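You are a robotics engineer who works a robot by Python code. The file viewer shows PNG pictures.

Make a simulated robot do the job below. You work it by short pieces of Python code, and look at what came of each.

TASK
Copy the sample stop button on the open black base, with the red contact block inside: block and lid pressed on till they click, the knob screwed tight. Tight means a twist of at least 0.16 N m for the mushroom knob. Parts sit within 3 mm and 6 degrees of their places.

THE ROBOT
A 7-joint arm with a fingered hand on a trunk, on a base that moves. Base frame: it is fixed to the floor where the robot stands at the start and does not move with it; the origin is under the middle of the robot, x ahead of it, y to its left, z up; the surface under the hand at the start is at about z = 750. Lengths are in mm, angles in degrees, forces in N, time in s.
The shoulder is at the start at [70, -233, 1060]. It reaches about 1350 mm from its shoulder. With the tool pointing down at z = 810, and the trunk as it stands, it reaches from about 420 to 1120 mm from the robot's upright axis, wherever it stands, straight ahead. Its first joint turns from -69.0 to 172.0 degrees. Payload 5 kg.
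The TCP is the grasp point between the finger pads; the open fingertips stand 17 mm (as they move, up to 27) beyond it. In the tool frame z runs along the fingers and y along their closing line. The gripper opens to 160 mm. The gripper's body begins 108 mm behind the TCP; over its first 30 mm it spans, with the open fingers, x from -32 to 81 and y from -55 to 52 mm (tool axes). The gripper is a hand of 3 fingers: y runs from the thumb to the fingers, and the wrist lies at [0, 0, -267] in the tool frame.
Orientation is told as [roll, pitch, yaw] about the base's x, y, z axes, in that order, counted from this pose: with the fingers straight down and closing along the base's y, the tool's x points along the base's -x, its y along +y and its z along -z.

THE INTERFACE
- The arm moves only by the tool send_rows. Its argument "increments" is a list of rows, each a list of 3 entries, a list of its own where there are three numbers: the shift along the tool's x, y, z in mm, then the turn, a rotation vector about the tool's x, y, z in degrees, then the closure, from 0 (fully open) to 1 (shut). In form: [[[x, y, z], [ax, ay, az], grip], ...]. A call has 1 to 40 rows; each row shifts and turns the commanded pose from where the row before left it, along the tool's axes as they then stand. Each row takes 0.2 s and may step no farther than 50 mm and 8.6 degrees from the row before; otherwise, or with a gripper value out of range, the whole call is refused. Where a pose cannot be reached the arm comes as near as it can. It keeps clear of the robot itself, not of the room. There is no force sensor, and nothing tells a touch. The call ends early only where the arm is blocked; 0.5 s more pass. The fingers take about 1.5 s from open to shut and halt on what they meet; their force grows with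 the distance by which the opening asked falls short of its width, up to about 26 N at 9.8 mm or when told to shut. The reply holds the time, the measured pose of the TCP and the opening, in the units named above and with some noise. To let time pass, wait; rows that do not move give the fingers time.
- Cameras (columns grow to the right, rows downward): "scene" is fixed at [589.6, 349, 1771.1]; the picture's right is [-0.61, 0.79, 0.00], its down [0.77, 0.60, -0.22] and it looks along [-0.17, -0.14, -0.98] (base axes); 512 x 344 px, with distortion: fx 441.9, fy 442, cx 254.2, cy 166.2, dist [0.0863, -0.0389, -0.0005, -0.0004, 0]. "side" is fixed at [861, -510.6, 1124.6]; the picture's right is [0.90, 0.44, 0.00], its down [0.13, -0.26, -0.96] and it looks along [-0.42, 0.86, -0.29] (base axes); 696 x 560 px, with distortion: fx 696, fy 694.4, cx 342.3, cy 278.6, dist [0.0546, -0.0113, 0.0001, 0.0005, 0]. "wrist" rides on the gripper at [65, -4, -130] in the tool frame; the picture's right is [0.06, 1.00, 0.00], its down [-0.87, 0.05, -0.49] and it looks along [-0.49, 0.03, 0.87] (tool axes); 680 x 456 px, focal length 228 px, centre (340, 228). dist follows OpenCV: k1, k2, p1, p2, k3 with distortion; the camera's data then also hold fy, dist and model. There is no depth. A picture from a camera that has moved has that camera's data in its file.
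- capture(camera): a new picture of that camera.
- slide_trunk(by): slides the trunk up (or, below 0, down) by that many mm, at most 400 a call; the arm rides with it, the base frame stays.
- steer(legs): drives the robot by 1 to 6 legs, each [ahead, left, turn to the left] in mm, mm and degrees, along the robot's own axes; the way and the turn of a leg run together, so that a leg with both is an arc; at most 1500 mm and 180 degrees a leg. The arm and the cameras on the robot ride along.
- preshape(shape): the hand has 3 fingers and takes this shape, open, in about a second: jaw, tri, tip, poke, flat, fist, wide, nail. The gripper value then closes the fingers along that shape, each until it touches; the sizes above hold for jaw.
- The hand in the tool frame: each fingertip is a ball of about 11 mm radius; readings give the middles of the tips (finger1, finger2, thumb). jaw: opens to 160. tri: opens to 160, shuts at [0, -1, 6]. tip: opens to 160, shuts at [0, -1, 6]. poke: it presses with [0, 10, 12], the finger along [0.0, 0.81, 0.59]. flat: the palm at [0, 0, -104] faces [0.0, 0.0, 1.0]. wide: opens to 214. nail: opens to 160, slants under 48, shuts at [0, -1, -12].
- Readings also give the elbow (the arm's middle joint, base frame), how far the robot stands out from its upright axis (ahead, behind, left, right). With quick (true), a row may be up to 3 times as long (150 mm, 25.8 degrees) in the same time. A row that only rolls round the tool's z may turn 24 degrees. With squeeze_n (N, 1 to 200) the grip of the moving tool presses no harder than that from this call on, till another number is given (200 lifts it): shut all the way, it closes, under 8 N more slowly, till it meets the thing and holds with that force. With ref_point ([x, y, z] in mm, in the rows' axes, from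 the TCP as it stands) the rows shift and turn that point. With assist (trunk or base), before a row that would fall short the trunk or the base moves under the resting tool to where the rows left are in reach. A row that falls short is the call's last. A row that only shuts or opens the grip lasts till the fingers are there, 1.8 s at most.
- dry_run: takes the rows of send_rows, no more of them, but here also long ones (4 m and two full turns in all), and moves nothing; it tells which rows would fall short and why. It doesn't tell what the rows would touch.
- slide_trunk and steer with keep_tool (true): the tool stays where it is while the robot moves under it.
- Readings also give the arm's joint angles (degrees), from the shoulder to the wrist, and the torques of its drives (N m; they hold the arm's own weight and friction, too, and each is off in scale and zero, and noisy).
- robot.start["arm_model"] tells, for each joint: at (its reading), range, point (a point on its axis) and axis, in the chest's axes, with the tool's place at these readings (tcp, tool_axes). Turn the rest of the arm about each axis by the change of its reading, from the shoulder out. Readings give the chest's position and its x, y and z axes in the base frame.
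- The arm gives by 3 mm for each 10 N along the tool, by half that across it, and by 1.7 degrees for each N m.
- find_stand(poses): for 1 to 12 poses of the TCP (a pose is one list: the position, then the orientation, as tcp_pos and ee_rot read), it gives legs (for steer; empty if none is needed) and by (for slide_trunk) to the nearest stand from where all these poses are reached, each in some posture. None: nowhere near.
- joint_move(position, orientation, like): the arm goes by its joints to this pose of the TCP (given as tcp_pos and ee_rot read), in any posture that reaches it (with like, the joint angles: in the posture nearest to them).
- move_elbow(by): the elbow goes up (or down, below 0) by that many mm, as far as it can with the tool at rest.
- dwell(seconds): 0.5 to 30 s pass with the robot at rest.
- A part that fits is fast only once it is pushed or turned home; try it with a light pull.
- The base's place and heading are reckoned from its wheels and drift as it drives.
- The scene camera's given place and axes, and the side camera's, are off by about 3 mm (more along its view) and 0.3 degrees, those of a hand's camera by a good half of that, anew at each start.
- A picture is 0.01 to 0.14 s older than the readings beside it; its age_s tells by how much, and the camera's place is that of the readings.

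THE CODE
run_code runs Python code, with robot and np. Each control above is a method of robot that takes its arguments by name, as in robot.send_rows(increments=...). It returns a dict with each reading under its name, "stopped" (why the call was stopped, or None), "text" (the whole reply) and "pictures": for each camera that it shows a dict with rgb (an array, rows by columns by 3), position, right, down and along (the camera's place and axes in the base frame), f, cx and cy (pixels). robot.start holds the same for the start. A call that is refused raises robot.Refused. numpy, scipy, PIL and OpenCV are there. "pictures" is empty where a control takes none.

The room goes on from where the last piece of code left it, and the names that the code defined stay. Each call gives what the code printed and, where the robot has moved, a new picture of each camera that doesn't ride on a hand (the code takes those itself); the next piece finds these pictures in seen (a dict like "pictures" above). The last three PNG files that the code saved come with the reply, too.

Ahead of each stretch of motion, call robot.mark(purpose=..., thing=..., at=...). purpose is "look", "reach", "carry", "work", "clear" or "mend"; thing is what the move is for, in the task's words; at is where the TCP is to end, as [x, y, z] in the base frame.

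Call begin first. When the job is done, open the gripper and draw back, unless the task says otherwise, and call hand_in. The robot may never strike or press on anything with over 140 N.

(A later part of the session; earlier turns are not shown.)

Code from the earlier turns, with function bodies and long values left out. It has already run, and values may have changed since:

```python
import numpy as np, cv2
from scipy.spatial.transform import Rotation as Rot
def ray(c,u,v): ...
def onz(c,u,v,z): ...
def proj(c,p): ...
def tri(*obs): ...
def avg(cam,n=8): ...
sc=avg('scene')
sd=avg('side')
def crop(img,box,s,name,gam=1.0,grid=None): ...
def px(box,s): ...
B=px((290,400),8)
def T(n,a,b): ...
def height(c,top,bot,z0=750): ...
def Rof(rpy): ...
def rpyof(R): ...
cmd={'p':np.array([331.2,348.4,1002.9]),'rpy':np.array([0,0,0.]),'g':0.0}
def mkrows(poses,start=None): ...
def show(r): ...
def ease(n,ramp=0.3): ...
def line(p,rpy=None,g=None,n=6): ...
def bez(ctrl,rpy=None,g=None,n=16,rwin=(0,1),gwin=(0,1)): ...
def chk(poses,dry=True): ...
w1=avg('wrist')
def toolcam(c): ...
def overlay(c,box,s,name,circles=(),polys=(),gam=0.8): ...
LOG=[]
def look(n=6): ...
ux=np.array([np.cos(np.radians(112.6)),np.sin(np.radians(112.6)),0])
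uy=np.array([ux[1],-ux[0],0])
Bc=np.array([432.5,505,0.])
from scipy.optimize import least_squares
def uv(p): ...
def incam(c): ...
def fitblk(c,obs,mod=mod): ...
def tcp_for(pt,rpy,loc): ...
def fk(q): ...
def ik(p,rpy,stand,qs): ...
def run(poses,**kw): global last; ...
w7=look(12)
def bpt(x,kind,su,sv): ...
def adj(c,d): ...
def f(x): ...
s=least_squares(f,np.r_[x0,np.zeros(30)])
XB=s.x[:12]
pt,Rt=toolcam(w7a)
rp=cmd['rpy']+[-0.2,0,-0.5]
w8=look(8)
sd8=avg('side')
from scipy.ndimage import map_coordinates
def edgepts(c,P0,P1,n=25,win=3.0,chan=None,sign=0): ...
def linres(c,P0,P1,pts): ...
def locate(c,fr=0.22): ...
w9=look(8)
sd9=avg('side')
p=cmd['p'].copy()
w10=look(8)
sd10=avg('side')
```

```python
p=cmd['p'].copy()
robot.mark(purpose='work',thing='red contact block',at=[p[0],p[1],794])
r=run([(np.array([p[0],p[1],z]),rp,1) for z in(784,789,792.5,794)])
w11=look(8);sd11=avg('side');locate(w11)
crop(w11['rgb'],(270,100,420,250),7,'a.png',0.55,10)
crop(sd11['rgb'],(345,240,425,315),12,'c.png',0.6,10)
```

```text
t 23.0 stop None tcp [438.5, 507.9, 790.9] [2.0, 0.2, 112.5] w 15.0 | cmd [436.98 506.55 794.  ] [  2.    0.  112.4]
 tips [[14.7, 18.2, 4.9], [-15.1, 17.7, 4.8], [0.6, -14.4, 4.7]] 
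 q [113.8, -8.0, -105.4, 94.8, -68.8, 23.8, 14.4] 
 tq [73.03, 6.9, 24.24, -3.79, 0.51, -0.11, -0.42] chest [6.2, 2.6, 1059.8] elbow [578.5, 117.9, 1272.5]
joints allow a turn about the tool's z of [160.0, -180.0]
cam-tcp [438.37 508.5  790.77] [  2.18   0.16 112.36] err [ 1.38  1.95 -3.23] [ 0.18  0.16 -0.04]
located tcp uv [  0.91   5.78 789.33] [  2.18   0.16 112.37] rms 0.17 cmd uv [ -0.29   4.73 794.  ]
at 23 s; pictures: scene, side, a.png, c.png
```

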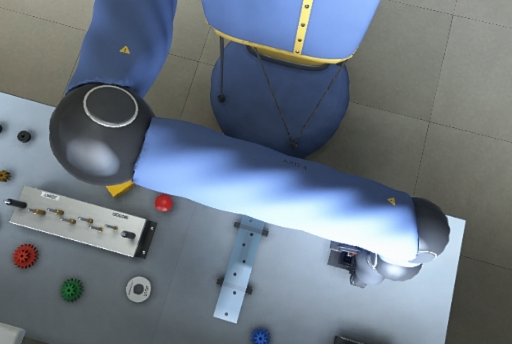

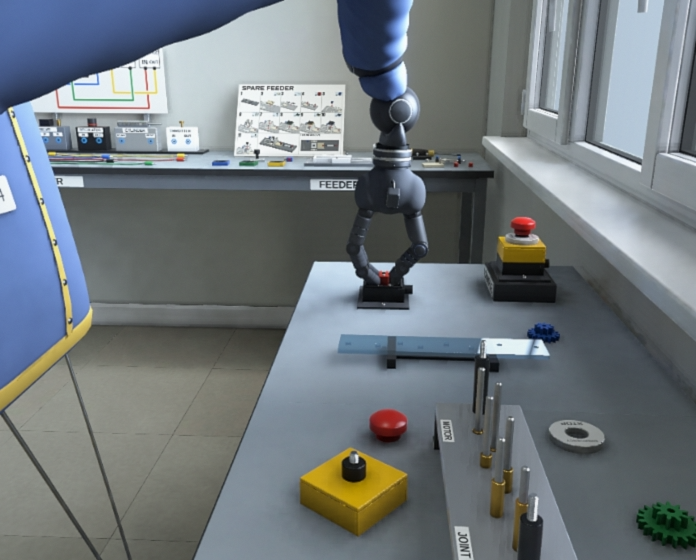

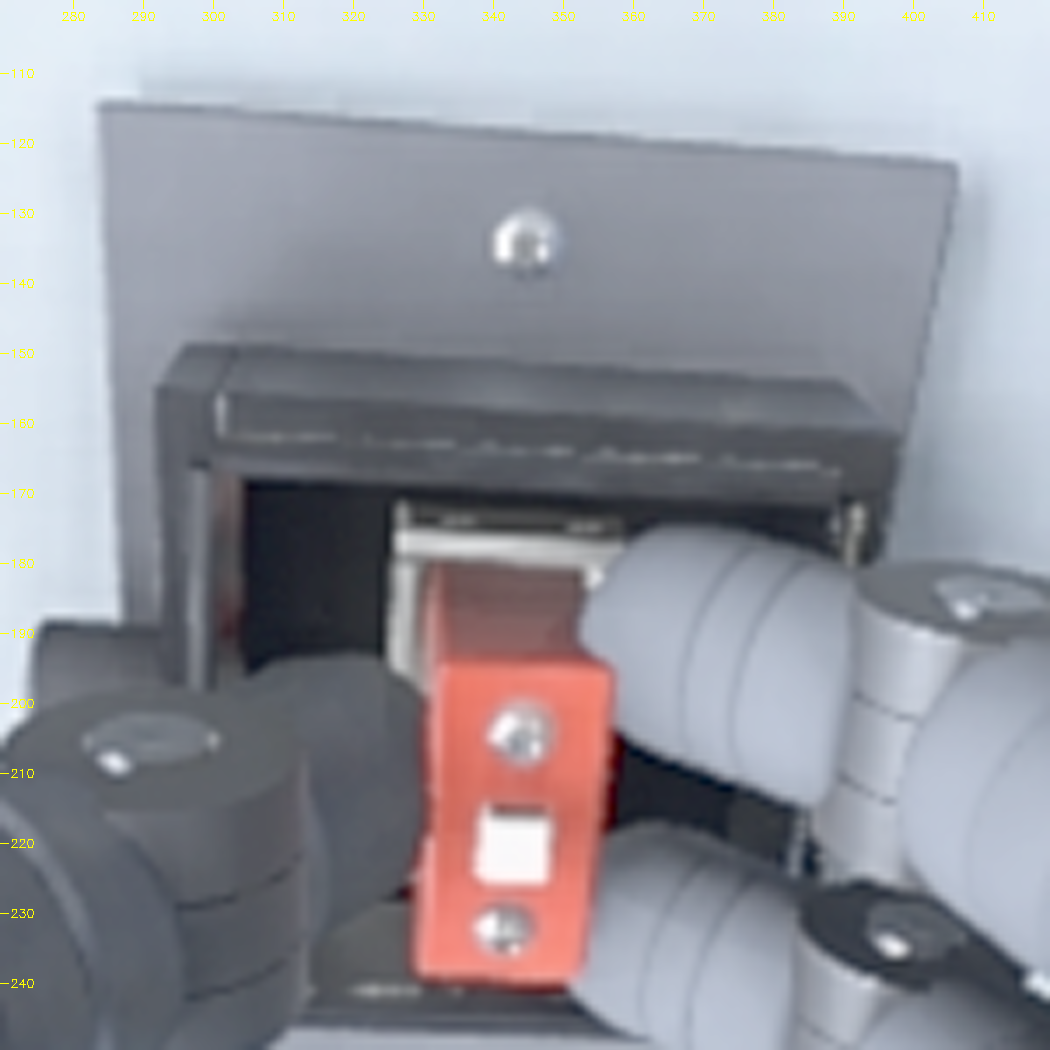

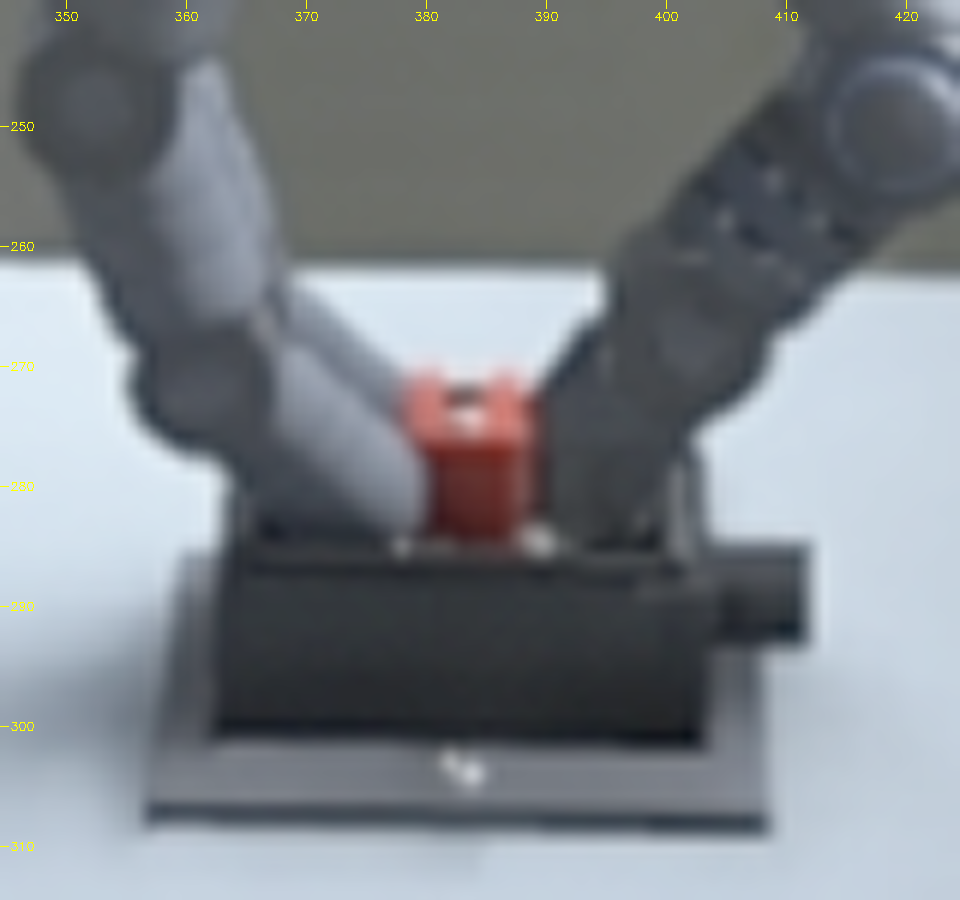

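```python
H=px((0,0),2);C3=px((0,110),3)
sda=adj(sd,s.x[36:42]) if len(s.x)>40 else sd
print('box corner',tri((w1,*H(376,424)),(sda,435,403.5)), onz(sc,*C3(437,326),790))
zb=tri((w1,*H(376,424)),(sda,435,403.5))[0][2]
print('box edge',onz(w1,*H(376,424),zb),onz(w1,*H(207,0),zb))
for n,a,b in(('pin black far',(382,373),(483,340)),('p1',(317,349),(490,397)),('p2',(271,353),(498,384)),('p3',(238,328),(510,418)),('p4',(184,328),(501,439)),('p5',(145,299),(525,468)),('p6',(88,300),(533,495))):
    print(n,onz(sc,*C3(*a),860))
for n,a in(('b0',(397,378)),('b1',(347,354)),('b2',(303,358)),('b3',(272,332)),('b4',(220,334)),('b5',(184,307)),('b6',(128,307))):
    print(n,onz(sc,*C3(*a),zb)+[6,-3,0])
print('black pin top',tri((sc,*C3(368,371)),(sda,483,340)))
print('box far edge',onz(sc,*C3(400,440),zb)+[6,-3,0],onz(sc,*C3(28,335),zb)+[6,-3,0], onz(sc,*C3(432,445),752)+[6,-3,0])
L6=px((185,0),6)
for z in (774,775,776):
    q=np.array([onz(w1,*L6(*p),z) for p in((886,178),(600,768),(55,410))]);print(z,q.round(1).tolist(),(q[0]+q[2])/2,np.linalg.norm(q[0]-q[1]),np.linalg.norm(q[1]-q[2]))
print('lid side top',height(sda,B(545,872),B(545,1092),748.8), 'stud',tri((w1,*L6(380,245)),(sda,*B(513,414))))
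```

```text
box corner (array([666.21,  98.44, 795.1 ]), [1.5, 1.5]) [655.12  95.56 790.  ]
box edge [667.54  99.86 795.1 ] [709.12 -16.41 795.1 ]
pin black far [696.7  105.43 860.  ]
p1 [711.14  60.27 860.  ]
p2 [731.71  37.87 860.  ]
p3 [732.68   9.02 860.  ]
p4 [754.4  -19.27 860.  ]
p5 [755.83 -53.3  860.  ]
p6 [779.14 -82.5  860.  ]
b0 [706.47  95.96 795.1 ]
b1 [715.42  56.11 795.1 ]
b2 [736.64  33.18 795.1 ]
b3 [736.27   2.94 795.1 ]
b4 [759.81 -25.34 795.1 ]
b5 [761.09 -59.06 795.1 ]
b6 [785.18 -90.39 795.1 ]
black pin top (array([704.67, 100.76, 869.07]), [4.5, 4.5])
box far edge [737.86 126.85 795.1 ] [ 842.14 -131.52  795.1 ] [732.49 138.37 752.  ]
774 [[592.2, -45.7, 774.0], [609.8, 19.3, 774.0], [674.6, 1.5, 774.0]] [633.38 -22.07 774.  ] 67.32697978998296 67.18687752585002
775 [[592.1, -45.5, 775.0], [609.6, 19.2, 775.0], [674.1, 1.4, 775.0]] [633.07 -22.01 775.  ] 66.96363937017733 66.82429318949903
776 [[592.0, -45.3, 776.0], [609.4, 19.0, 776.0], [673.5, 1.4, 776.0]] [632.76 -21.94 776.  ] 66.60029895037172 66.46170885314791
lid side top 774.9213797398677 stud (array([632.85, -22.91, 796.65]), [1.0, 1.0])
at 23 s; pictures: none, as the robot has not moved
```

```python
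p=cmd['p'].copy()
robot.mark(purpose='clear',thing='red contact block',at=[p[0],p[1],825])
g1=0.875
r=run([(np.array([p[0],p[1],792.5]),rp,1.0),(np.array([p[0],p[1],792.5]),rp,g1)]+[(np.array([p[0],p[1],z]),rp,g1) for z in(796,804,816)])
w12=look(6)
robot.mark(purpose='reach',thing='yellow lid',at=[633,-22,772])
ps=bez([(437,506,880),(520,200,890),(633,-22,900),(633,-22,825)],(0,0,74.5),0.44,n=18,gwin=(0.1,0.8),rwin=(0.08,0.95))
chk(ps,False);r=run(ps)
w13=look(8)
crop(w12['rgb'],(270,100,420,250),7,'a.png',0.55,10)
crop(w13['rgb'],(190,60,490,290),4,'b.png',0.8,10)
```

```text
t 24.9 stop None tcp [438.8, 507.3, 815.0] [2.1, 0.0, 112.5] w 19.2 | cmd [436.98 506.55 816.  ] [  2.    0.  112.4]
 tips [[14.7, 20.6, 5.3], [-14.9, 19.0, 5.5], [-0.7, -19.9, 4.6]] 
 q [115.2, -7.6, -104.2, 94.7, -69.8, 25.2, 14.0] 
 tq [67.31, 7.81, 17.89, -3.42, -0.81, -0.21, -0.47] chest [5.7, 2.4, 1060.0] elbow [576.5, 111.6, 1286.2]
joints allow a turn about the tool's z of [160.0, -180.0]
cam-tcp [437.98 506.31 815.04] [  2.18   0.1  112.39] err [ 0.99 -0.24 -0.96] [ 0.18  0.1  -0.01]
18 rows max 42.720450629645754 3.0941974791535203
t 29.6 stop None tcp [632.7, -20.5, 824.9] [0.2, -0.1, 74.6] w 89.2 | cmd [633. -22. 825.] [ 0.   0.  74.5]
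 tips [[14.7, 55.1, 6.7], [-15.1, 54.8, 7.3], [0.4, -56.9, 5.1]] 
 q [128.6, 49.4, -121.2, 131.6, -73.6, 17.5, 26.4] 
 tq [50.97, -12.58, 16.46, -1.66, -0.79, -0.32, -0.49] chest [4.2, -2.8, 1059.7] elbow [603.8, -437.5, 1288.0]
joints allow a turn about the tool's z of [140.0, -200.0]
cam-tcp [631.35 -19.56 824.9 ] [ 0.21 -0.16 74.5 ] err [-1.65  2.44 -0.1 ] [ 0.21 -0.16  0.  ]
at 30 s; pictures: scene, side, a.png, b.png
```

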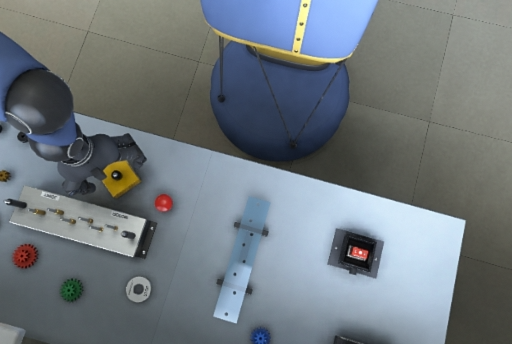

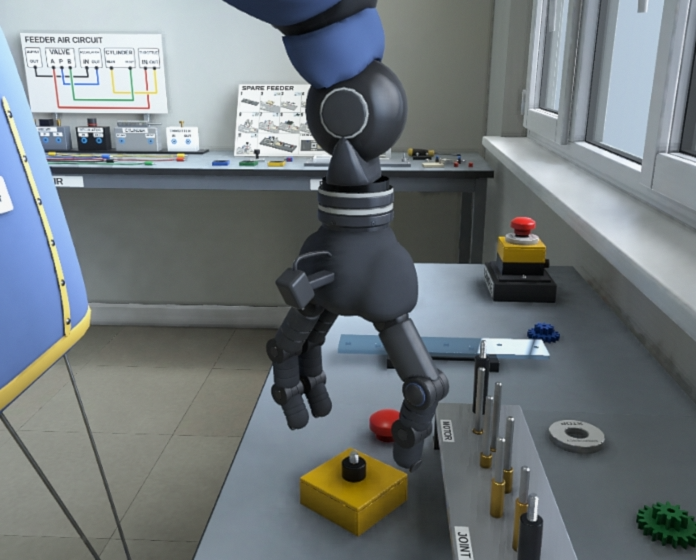

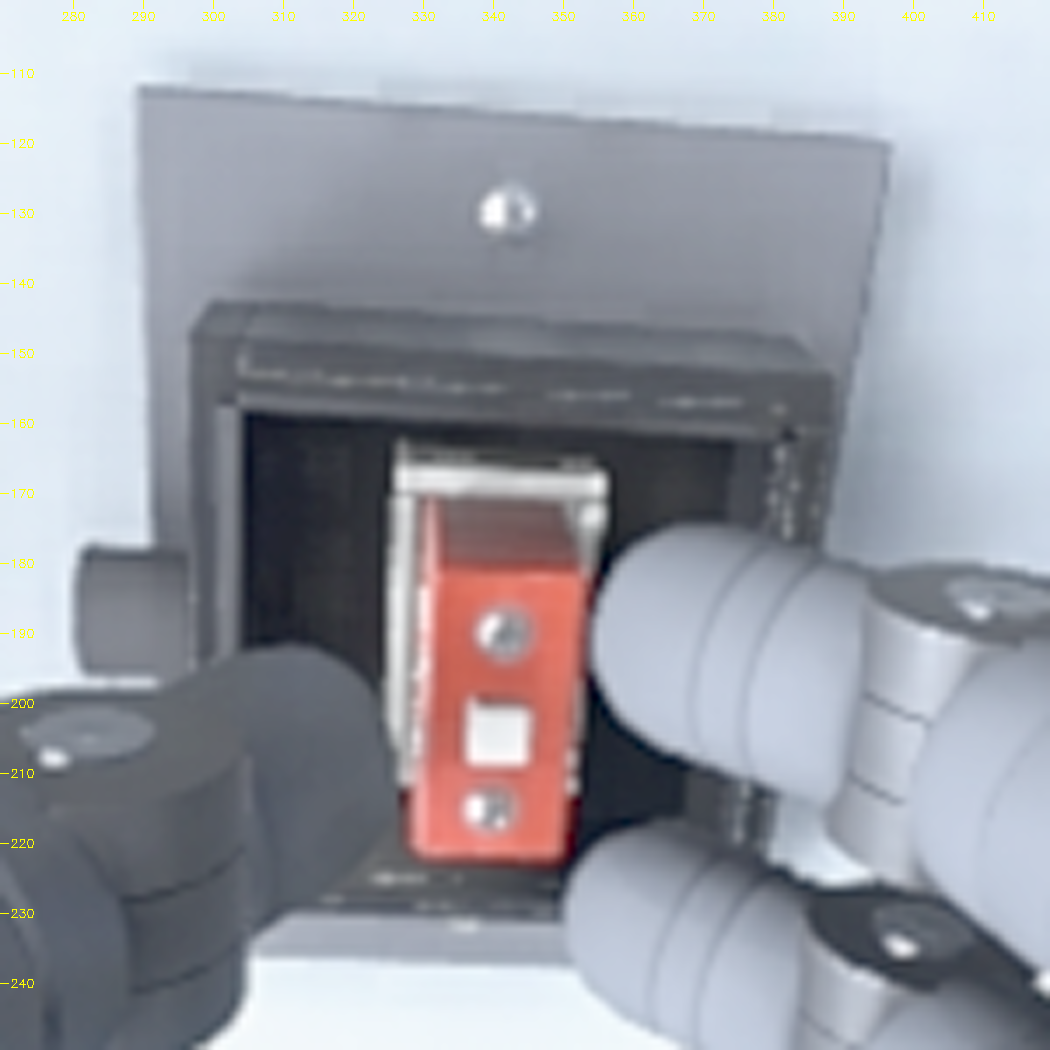

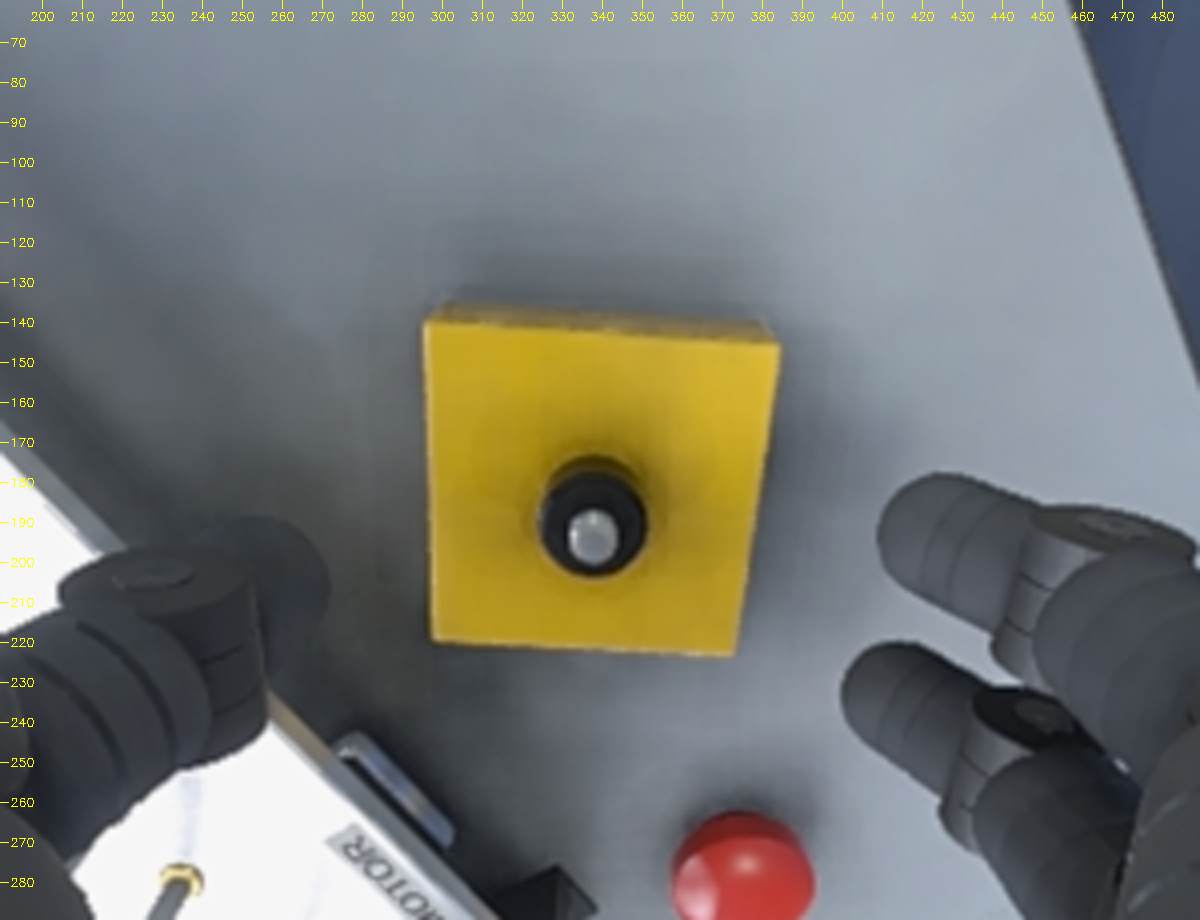

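```python
yel=lambda a:(a[...,0]+a[...,1])/2
def fitlid(c,x,free=(0,1,2,5),hw=33.5,segs=None,show_=None,win=(4,2)):
    # lid top square in the frame of c (tool frame): x = centre, rotvec
    cs=np.array([[hw,-hw,0],[hw,hw,0],[-hw,hw,0],[-hw,-hw,0]])
    segs=segs or [(0,1,.06,.94),(1,2,.06,.94),(2,3,.06,.94),(3,0,.06,.94)]
    def S_(x):
        q=cs@Rot.from_rotvec(x[3:],degrees=True).as_matrix().T+x[:3]
        return [(q[i]+a*(q[j]-q[i]),q[i]+b*(q[j]-q[i])) for i,j,a,b in segs],q
    x=np.array(x,float);free=list(free)
    def X(y): z=x.copy();z[free]=y;return z
    for w_ in win:
        E_=[edgepts(c,a,b,win=w_,chan=yel) for a,b in S_(x)[0]]
        s=least_squares(lambda y:np.concatenate([linres(c,a,b,e) for (a,b),e in zip(S_(X(y))[0],E_)]),x[free],loss='soft_l1',f_scale=.3);x=X(s.x)
    print('lid in tool',x,'rms',np.sqrt(np.mean(s.fun**2)).round(2))
    if show_: overlay(c,show_[0],show_[1],show_[2],polys=[S_(x)[1]])
    return x
ct=incam(w13)
Lq=px((190,60),4)
print([onz(ct,*Lq(*p),50) for p in((423,322),(781,345),(736,656),(431,640))])
xl=fitlid(ct,[0,0,50,0,0,0],show_=((280,125,400,235),8,'a.png'))
pt,Rt=toolcam(w13);print(pt+Rt@xl[:3])
print('knob',onz(w13,*Lq(743,884),769))
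```

```text
[array([ 36.64, -35.81,  50.  ]), array([36.81, 31.27, 50.  ]), array([-29.71,  31.8 ,  50.  ]), array([-30.  , -36.23,  50.  ])]
Traceback (most recent call last):
  File "code29", line 21, in <module>
    xl=fitlid(ct,[0,0,50,0,0,0],show_=((280,125,400,235),8,'a.png'))
  File "code29", line 14, in fitlid
    s=least_squares(lambda y:np.concatenate([linres(c,a,b,e) for (a,b),e in zip(S_(X(y))[0],E_)]),x[free],loss='soft_l1',f_scale=.3);x=X(s.x)
  File "code29", line 14, in <lambda>
    s=least_squares(lambda y:np.concatenate([linres(c,a,b,e) for (a,b),e in zip(S_(X(y))[0],E_)]),x[free],loss='soft_l1',f_scale=.3);x=X(s.x)
                                             ~~~~~~^^^^^^^^^
  File "code24", line 15, in linres
    a,b=proj(c,[P0,P1]);d=(b-a)/np.linalg.norm(b-a);return (pts-a)@np.array([-d[1],d[0]])
                                                            ~~~^~
ValueError: operands could not be broadcast together with shapes (0,) (2,)
at 30 s; pictures: none, as the robot has not moved
```

```python
xl=fitlid(ct,[3.4,-2.2,50,0,0,0],show_=((280,125,400,235),8,'a.png'),win=(2.5,2))
pt,Rt=toolcam(w13);print(pt+Rt@xl[:3])
print('knob',onz(w13,*Lq(743,884),769))
```

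```text
lid in tool [ 3.29 -2.13 49.8   0.    0.    0.05] rms 0.19
[632.39 -23.11 775.09]
knob [615.73  90.96 769.  ]
at 30 s; pictures: a.png
```

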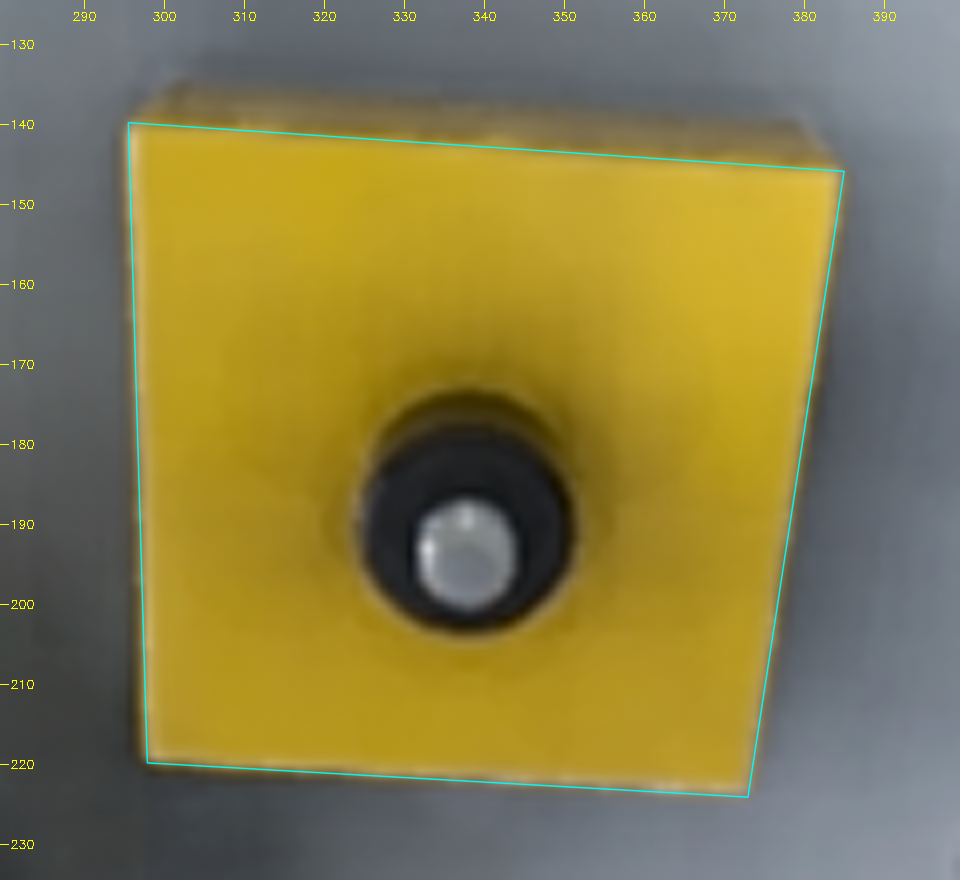

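```python
d=Rt@(xl[:3]-np.array([0,0.3,-2.0]))
t=cmd['p']+d;print(t)
robot.mark(purpose='reach',thing='yellow lid',at=t.tolist())
ps=bez([t+[0,0,30],t],(-0.2,0.15,74.45),0.47,n=6)
r=run(ps+[(t,ps[-1][1],1.0)],squeeze_n=26)
w14=look(8);sd14=avg('side')
xl=fitlid(incam(w14),[0,1,-2.5,0,0,0],show_=((260,130,430,280),6,'a.png'),segs=[(0,1,.06,.94),(1,2,.04,.15),(2,3,.06,.94),(3,0,.06,.2),(3,0,.75,.95)],win=(4,2))
crop(sd14['rgb'],(250,380,470,550),5,'b.png',0.8,10)
```

```text
[634.32 -25.63 773.18]
t 32.8 stop None tcp [635.9, -24.8, 772.9] [-0.2, 0.1, 74.7] w 61.7 | cmd [634.32 -25.63 773.18] [-0.2   0.15 74.45]
 tips [[15.3, 42.3, 5.9], [-14.1, 41.5, 6.2], [0.1, -42.1, 5.3]] 
 q [124.9, 49.2, -124.0, 131.7, -71.1, 11.9, 26.3] 
 tq [53.13, -11.87, 16.67, -0.36, -0.78, -0.25, -0.44] chest [5.8, -3.4, 1058.4] elbow [621.0, -429.0, 1266.2]
joints allow a turn about the tool's z of [140.0, -200.0]
cam-tcp [634.6 -25.6 773.3] [-0.15  0.16 74.46] err [0.28 0.03 0.12] [0.05 0.01 0.01]
lid in tool [-0.16 -0.53 -1.9   0.    0.   -0.03] rms 0.19
at 33 s; pictures: scene, side, a.png, b.png
```

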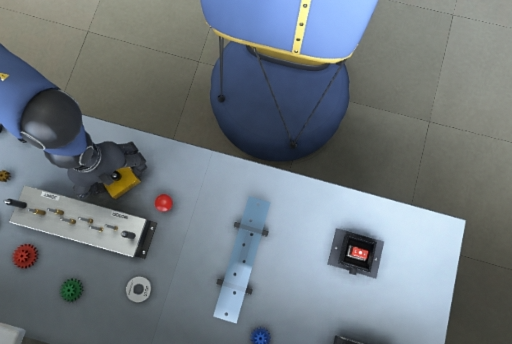

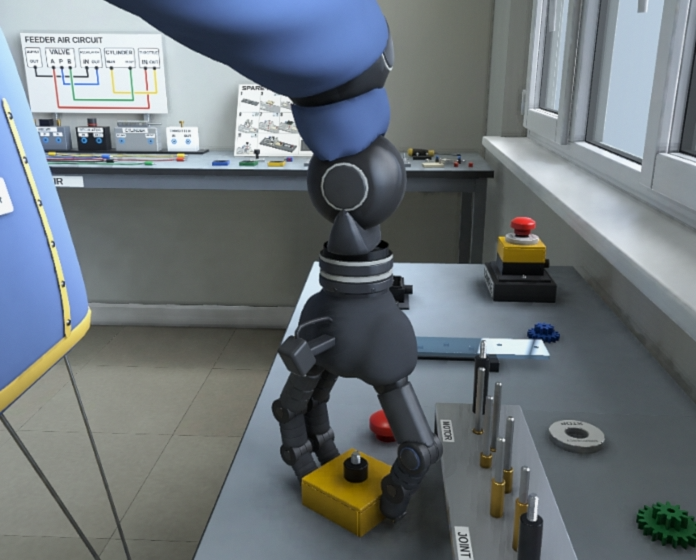

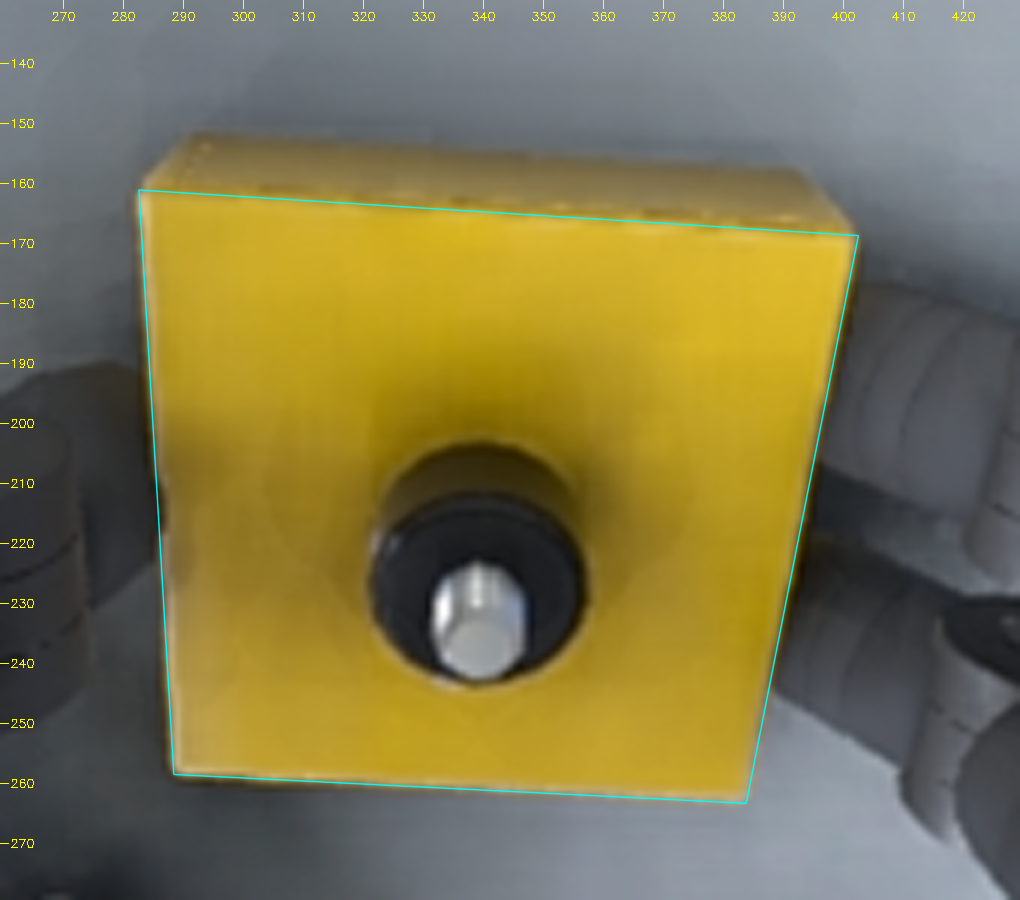

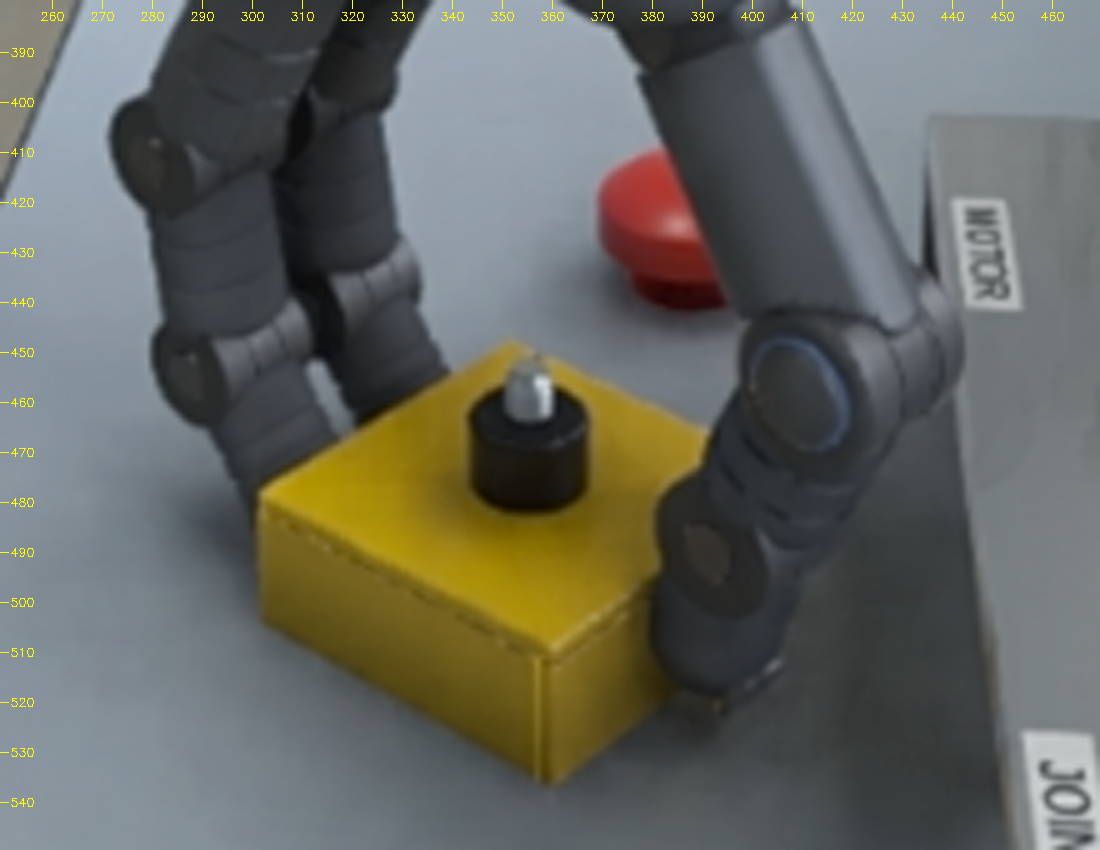

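```python
cmd_save=cmd['p'].copy();cmd['p']=LOG[-3][2]['p'];locate(w12);cmd['p']=cmd_save
t=Bc-0.5*ux+2.7*uy+[0,0,812.5]
robot.mark(purpose='carry',thing='yellow lid',at=[t[0],t[1],801])
ps=bez([(634,-25,880),(540,200,880),t+[0,0,90],t],(0,0,112.15),n=19,rwin=(0.08,0.85))
chk(ps,False);print(np.array([p[0] for p in ps]).round(0).tolist())
r=run(ps)
w15=look(10);sd15=avg('side')
LS=[(0,1,.06,.94),(1,2,.04,.15),(2,3,.06,.94),(3,0,.06,.2),(3,0,.75,.95)]
xl=fitlid(incam(w15),xl,show_=((260,90,430,280),6,'a.png'),segs=LS,win=(3,2))
ca=locate(w15,fr=0.2)
crop(sd15['rgb'],(335,235,435,315),11,'b.png',0.6,10)
```

```text
located tcp uv [  1.03   5.53 813.86] [  2.18   0.1  112.33] rms 0.19 cmd uv [ -0.29   4.73 816.  ]
19 rows max 42.327225623704656 3.2900883544367012
[[634.0, -25.0, 779.0], [633.0, -21.0, 795.0], [626.0, -6.0, 817.0], [615.0, 21.0, 835.0], [602.0, 56.0, 849.0], [587.0, 94.0, 859.0], [572.0, 133.0, 866.0], [557.0, 172.0, 871.0], [542.0, 212.0, 874.0], [527.0, 251.0, 876.0], [512.0, 291.0, 876.0], [498.0, 331.0, 876.0], [483.0, 370.0, 873.0], [469.0, 410.0, 868.0], [456.0, 447.0, 861.0], [445.0, 478.0, 849.0], [438.0, 498.0, 833.0], [435.0, 505.0, 818.0], [435.0, 506.0, 813.0]]
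t 37.8 stop None tcp [435.8, 507.0, 811.3] [0.0, 0.0, 112.3] w 61.7 | cmd [435.18 505.58 812.5 ] [  0.     0.   112.15]
 tips [[15.3, 42.3, 5.9], [-14.1, 41.5, 6.2], [0.1, -42.1, 5.3]] 
 q [119.7, -8.7, -108.5, 97.1, -63.3, 26.0, 18.1] 
 tq [65.8, 10.29, 17.13, -3.67, -0.77, -0.33, -0.43] chest [5.2, 0.9, 1059.5] elbow [553.7, 112.3, 1319.7]
joints allow a turn about the tool's z of [160.0, -140.0]
cam-tcp [434.6  505.4  812.73] [  0.06  -0.03 112.21] err [-0.59 -0.18  0.23] [ 0.06 -0.03  0.06]
lid in tool [-0.15 -0.89 -2.16  0.    0.   -0.02] rms 0.43
located tcp uv [  1.39   2.32 810.01] [  0.06  -0.03 112.03] rms 0.15 cmd uv [ -0.5   2.7 812.5]
at 38 s; pictures: scene, side, a.png, b.png
```

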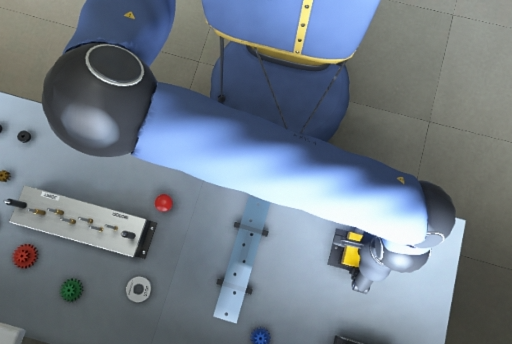

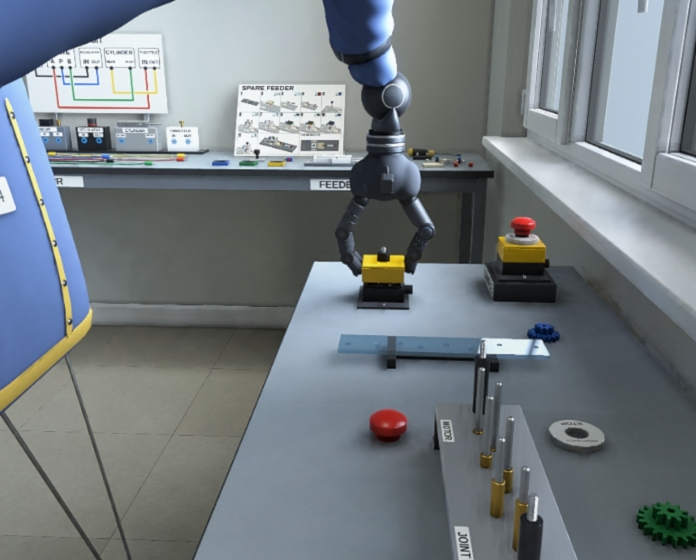

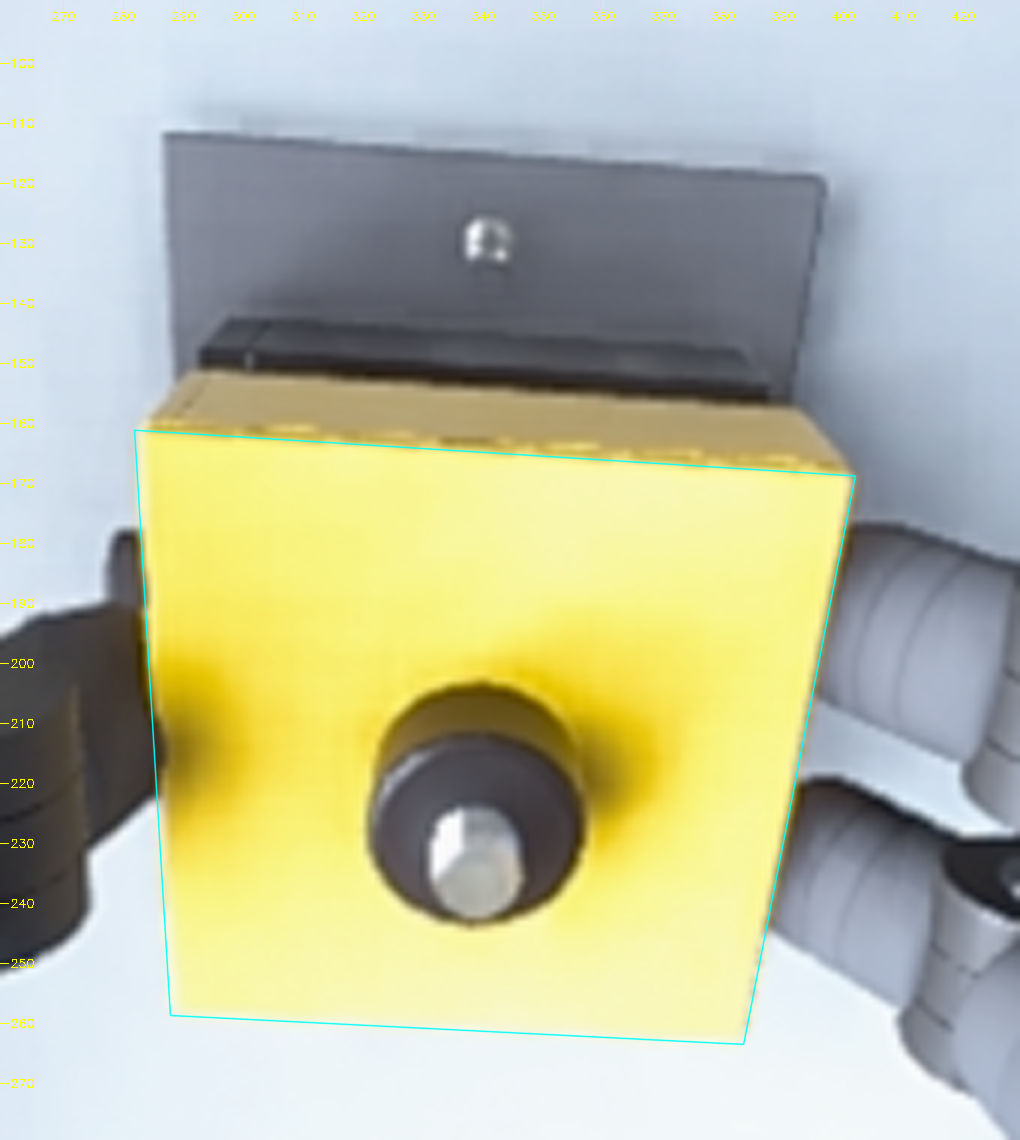

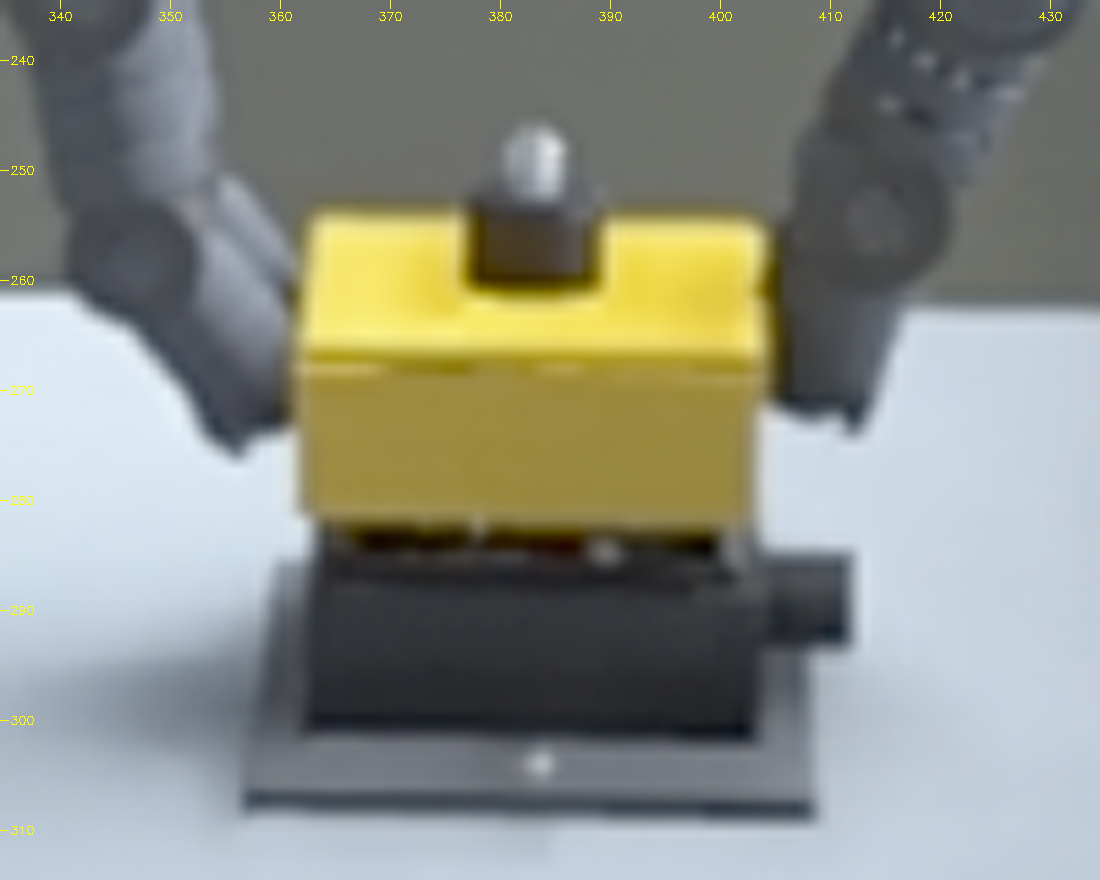

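```python
p=cmd['p']-0.6*ux+0.9*uy;rp=np.array([0,0,112.2])
robot.mark(purpose='carry',thing='yellow lid',at=(p-[0,0,12]).tolist())
r=run([(p-[0,0,z],rp,1) for z in(2,4.5,7,9.5,12)])
w16=look(10);sd16=avg('side')
xl=fitlid(incam(w16),xl,show_=((260,90,430,280),6,'a.png'),segs=LS,win=(3,2))
ca=locate(w16,fr=0.2)
crop(sd16['rgb'],(335,235,435,315),11,'b.png',0.6,10)
```

```text
t 39.0 stop None tcp [436.5, 506.2, 801.0] [-0.1, 0.0, 112.3] w 61.7 | cmd [436.25 505.37 800.5 ] [  0.    0.  112.2]
 tips [[15.3, 42.3, 5.9], [-14.1, 41.5, 6.2], [0.1, -42.1, 5.3]] 
 q [118.9, -8.8, -108.9, 97.1, -63.0, 25.2, 18.1] 
 tq [63.51, 8.35, 15.84, -3.16, -0.6, -0.22, -0.4] chest [5.1, 0.8, 1059.6] elbow [553.2, 114.1, 1312.5]
joints allow a turn about the tool's z of [160.0, -140.0]
cam-tcp [435.75 505.7  802.17] [ -0.04  -0.06 112.14] err [-0.49  0.33  1.67] [-0.04 -0.06 -0.06]
lid in tool [-0.19 -0.94 -2.38  0.    0.    0.03] rms 0.3
located tcp uv [  0.5    3.42 800.19] [ -0.04  -0.06 112.04] rms 0.15 cmd uv [ -1.1   3.6 800.5]
at 39 s; pictures: scene, side, a.png, b.png
```

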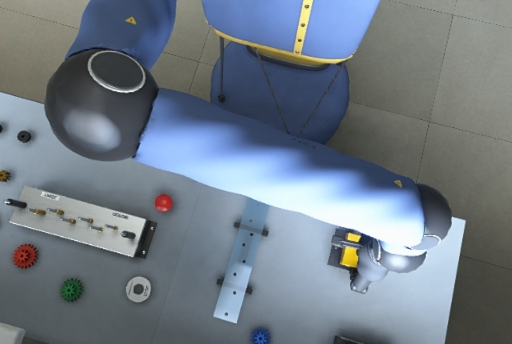

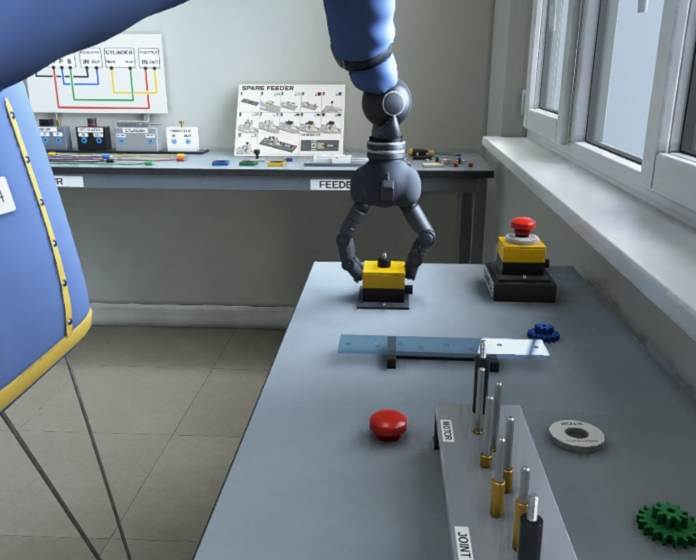

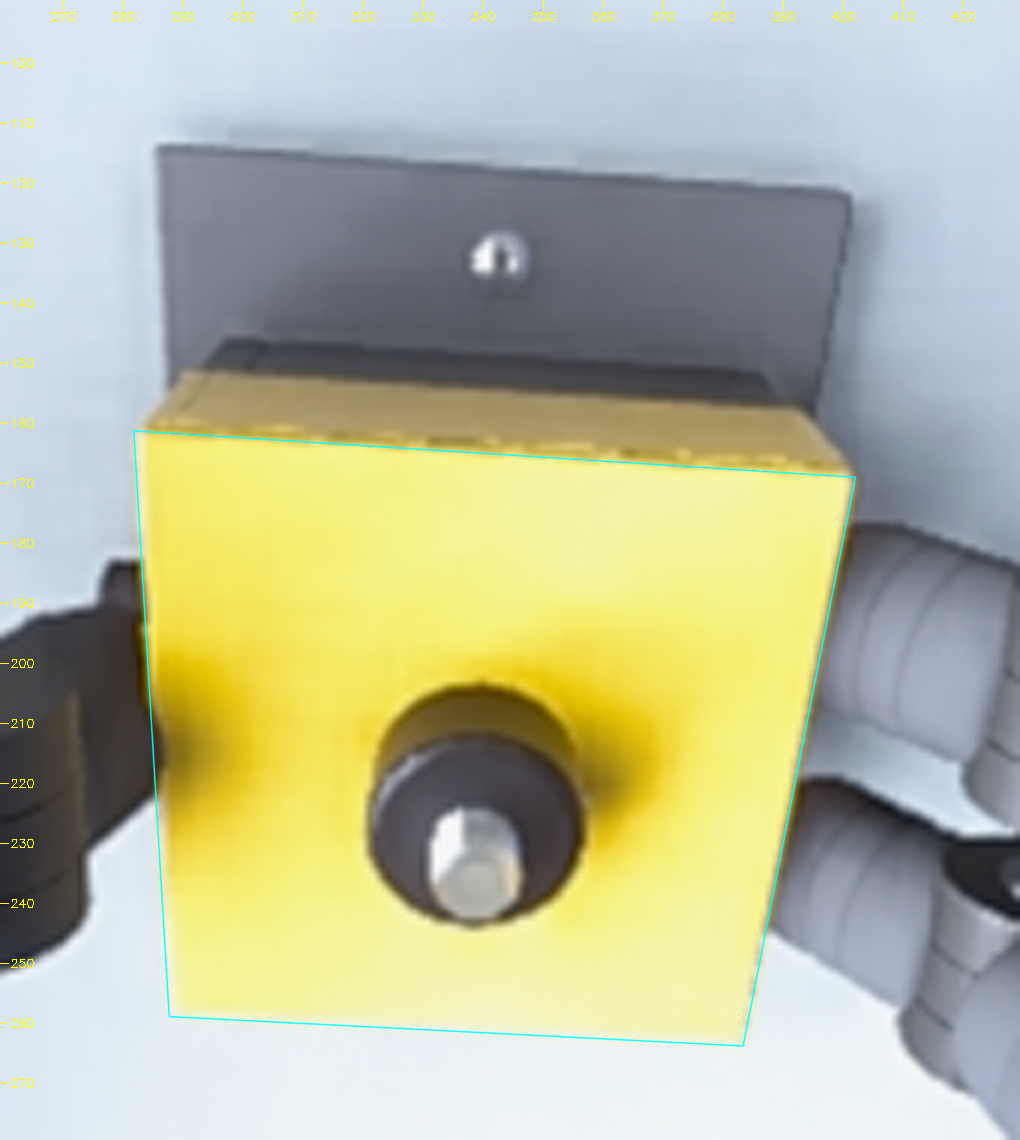

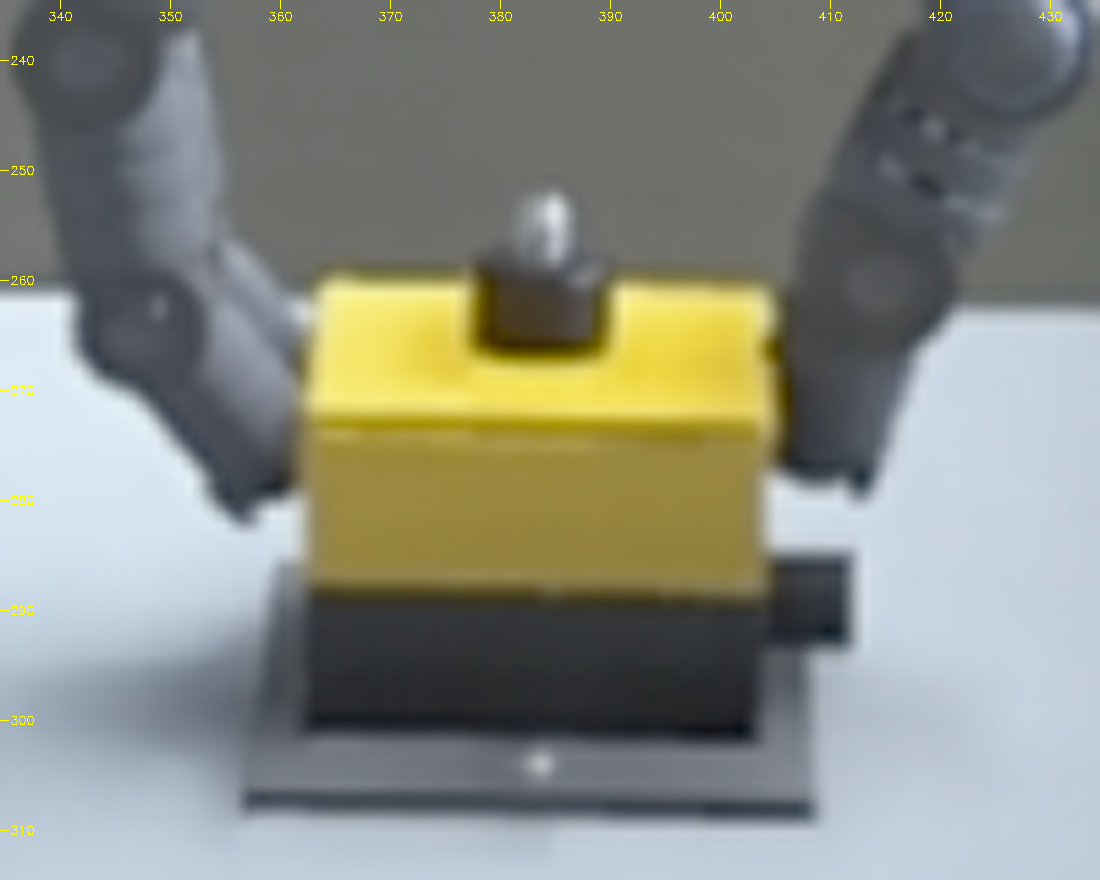

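```python
p=cmd['p'].copy()
robot.mark(purpose='work',thing='yellow lid',at=(p-[0,0,9]).tolist())
r=run([(p-[0,0,z],rp,1) for z in(2.5,5,7,9)])
w17=look(10);sd17=avg('side')
xl=fitlid(incam(w17),xl,show_=((260,90,430,280),6,'a.png'),segs=LS,win=(3,2))
ca=locate(w17,fr=0.2)
crop(sd17['rgb'],(335,235,435,315),11,'b.png',0.6,10)
```

```text
t 40.0 stop None tcp [436.4, 506.3, 801.0] [-0.2, -0.1, 112.1] w 61.6 | cmd [436.25 505.37 791.5 ] [  0.    0.  112.2]
 tips [[15.3, 42.3, 5.9], [-14.1, 41.5, 6.2], [0.1, -42.1, 5.3]] 
 q [118.7, -8.9, -109.0, 97.1, -63.0, 24.8, 18.1] 
 tq [50.08, 5.9, 5.13, -0.53, -0.91, -0.33, -0.42] chest [3.2, -0.6, 1058.9] elbow [558.2, 116.1, 1312.8]
joints allow a turn about the tool's z of [160.0, -140.0]
cam-tcp [436.4  506.99 800.74] [ -0.22  -0.22 112.12] err [0.15 1.62 9.24] [-0.22 -0.22 -0.08]
lid in tool [-0.22 -0.96 -3.16  0.    0.    0.08] rms 0.32
located tcp uv [  0.82   3.36 798.15] [ -0.22  -0.22 111.97] rms 0.16 cmd uv [ -1.1   3.6 791.5]
at 40 s; pictures: scene, side, a.png, b.png
```

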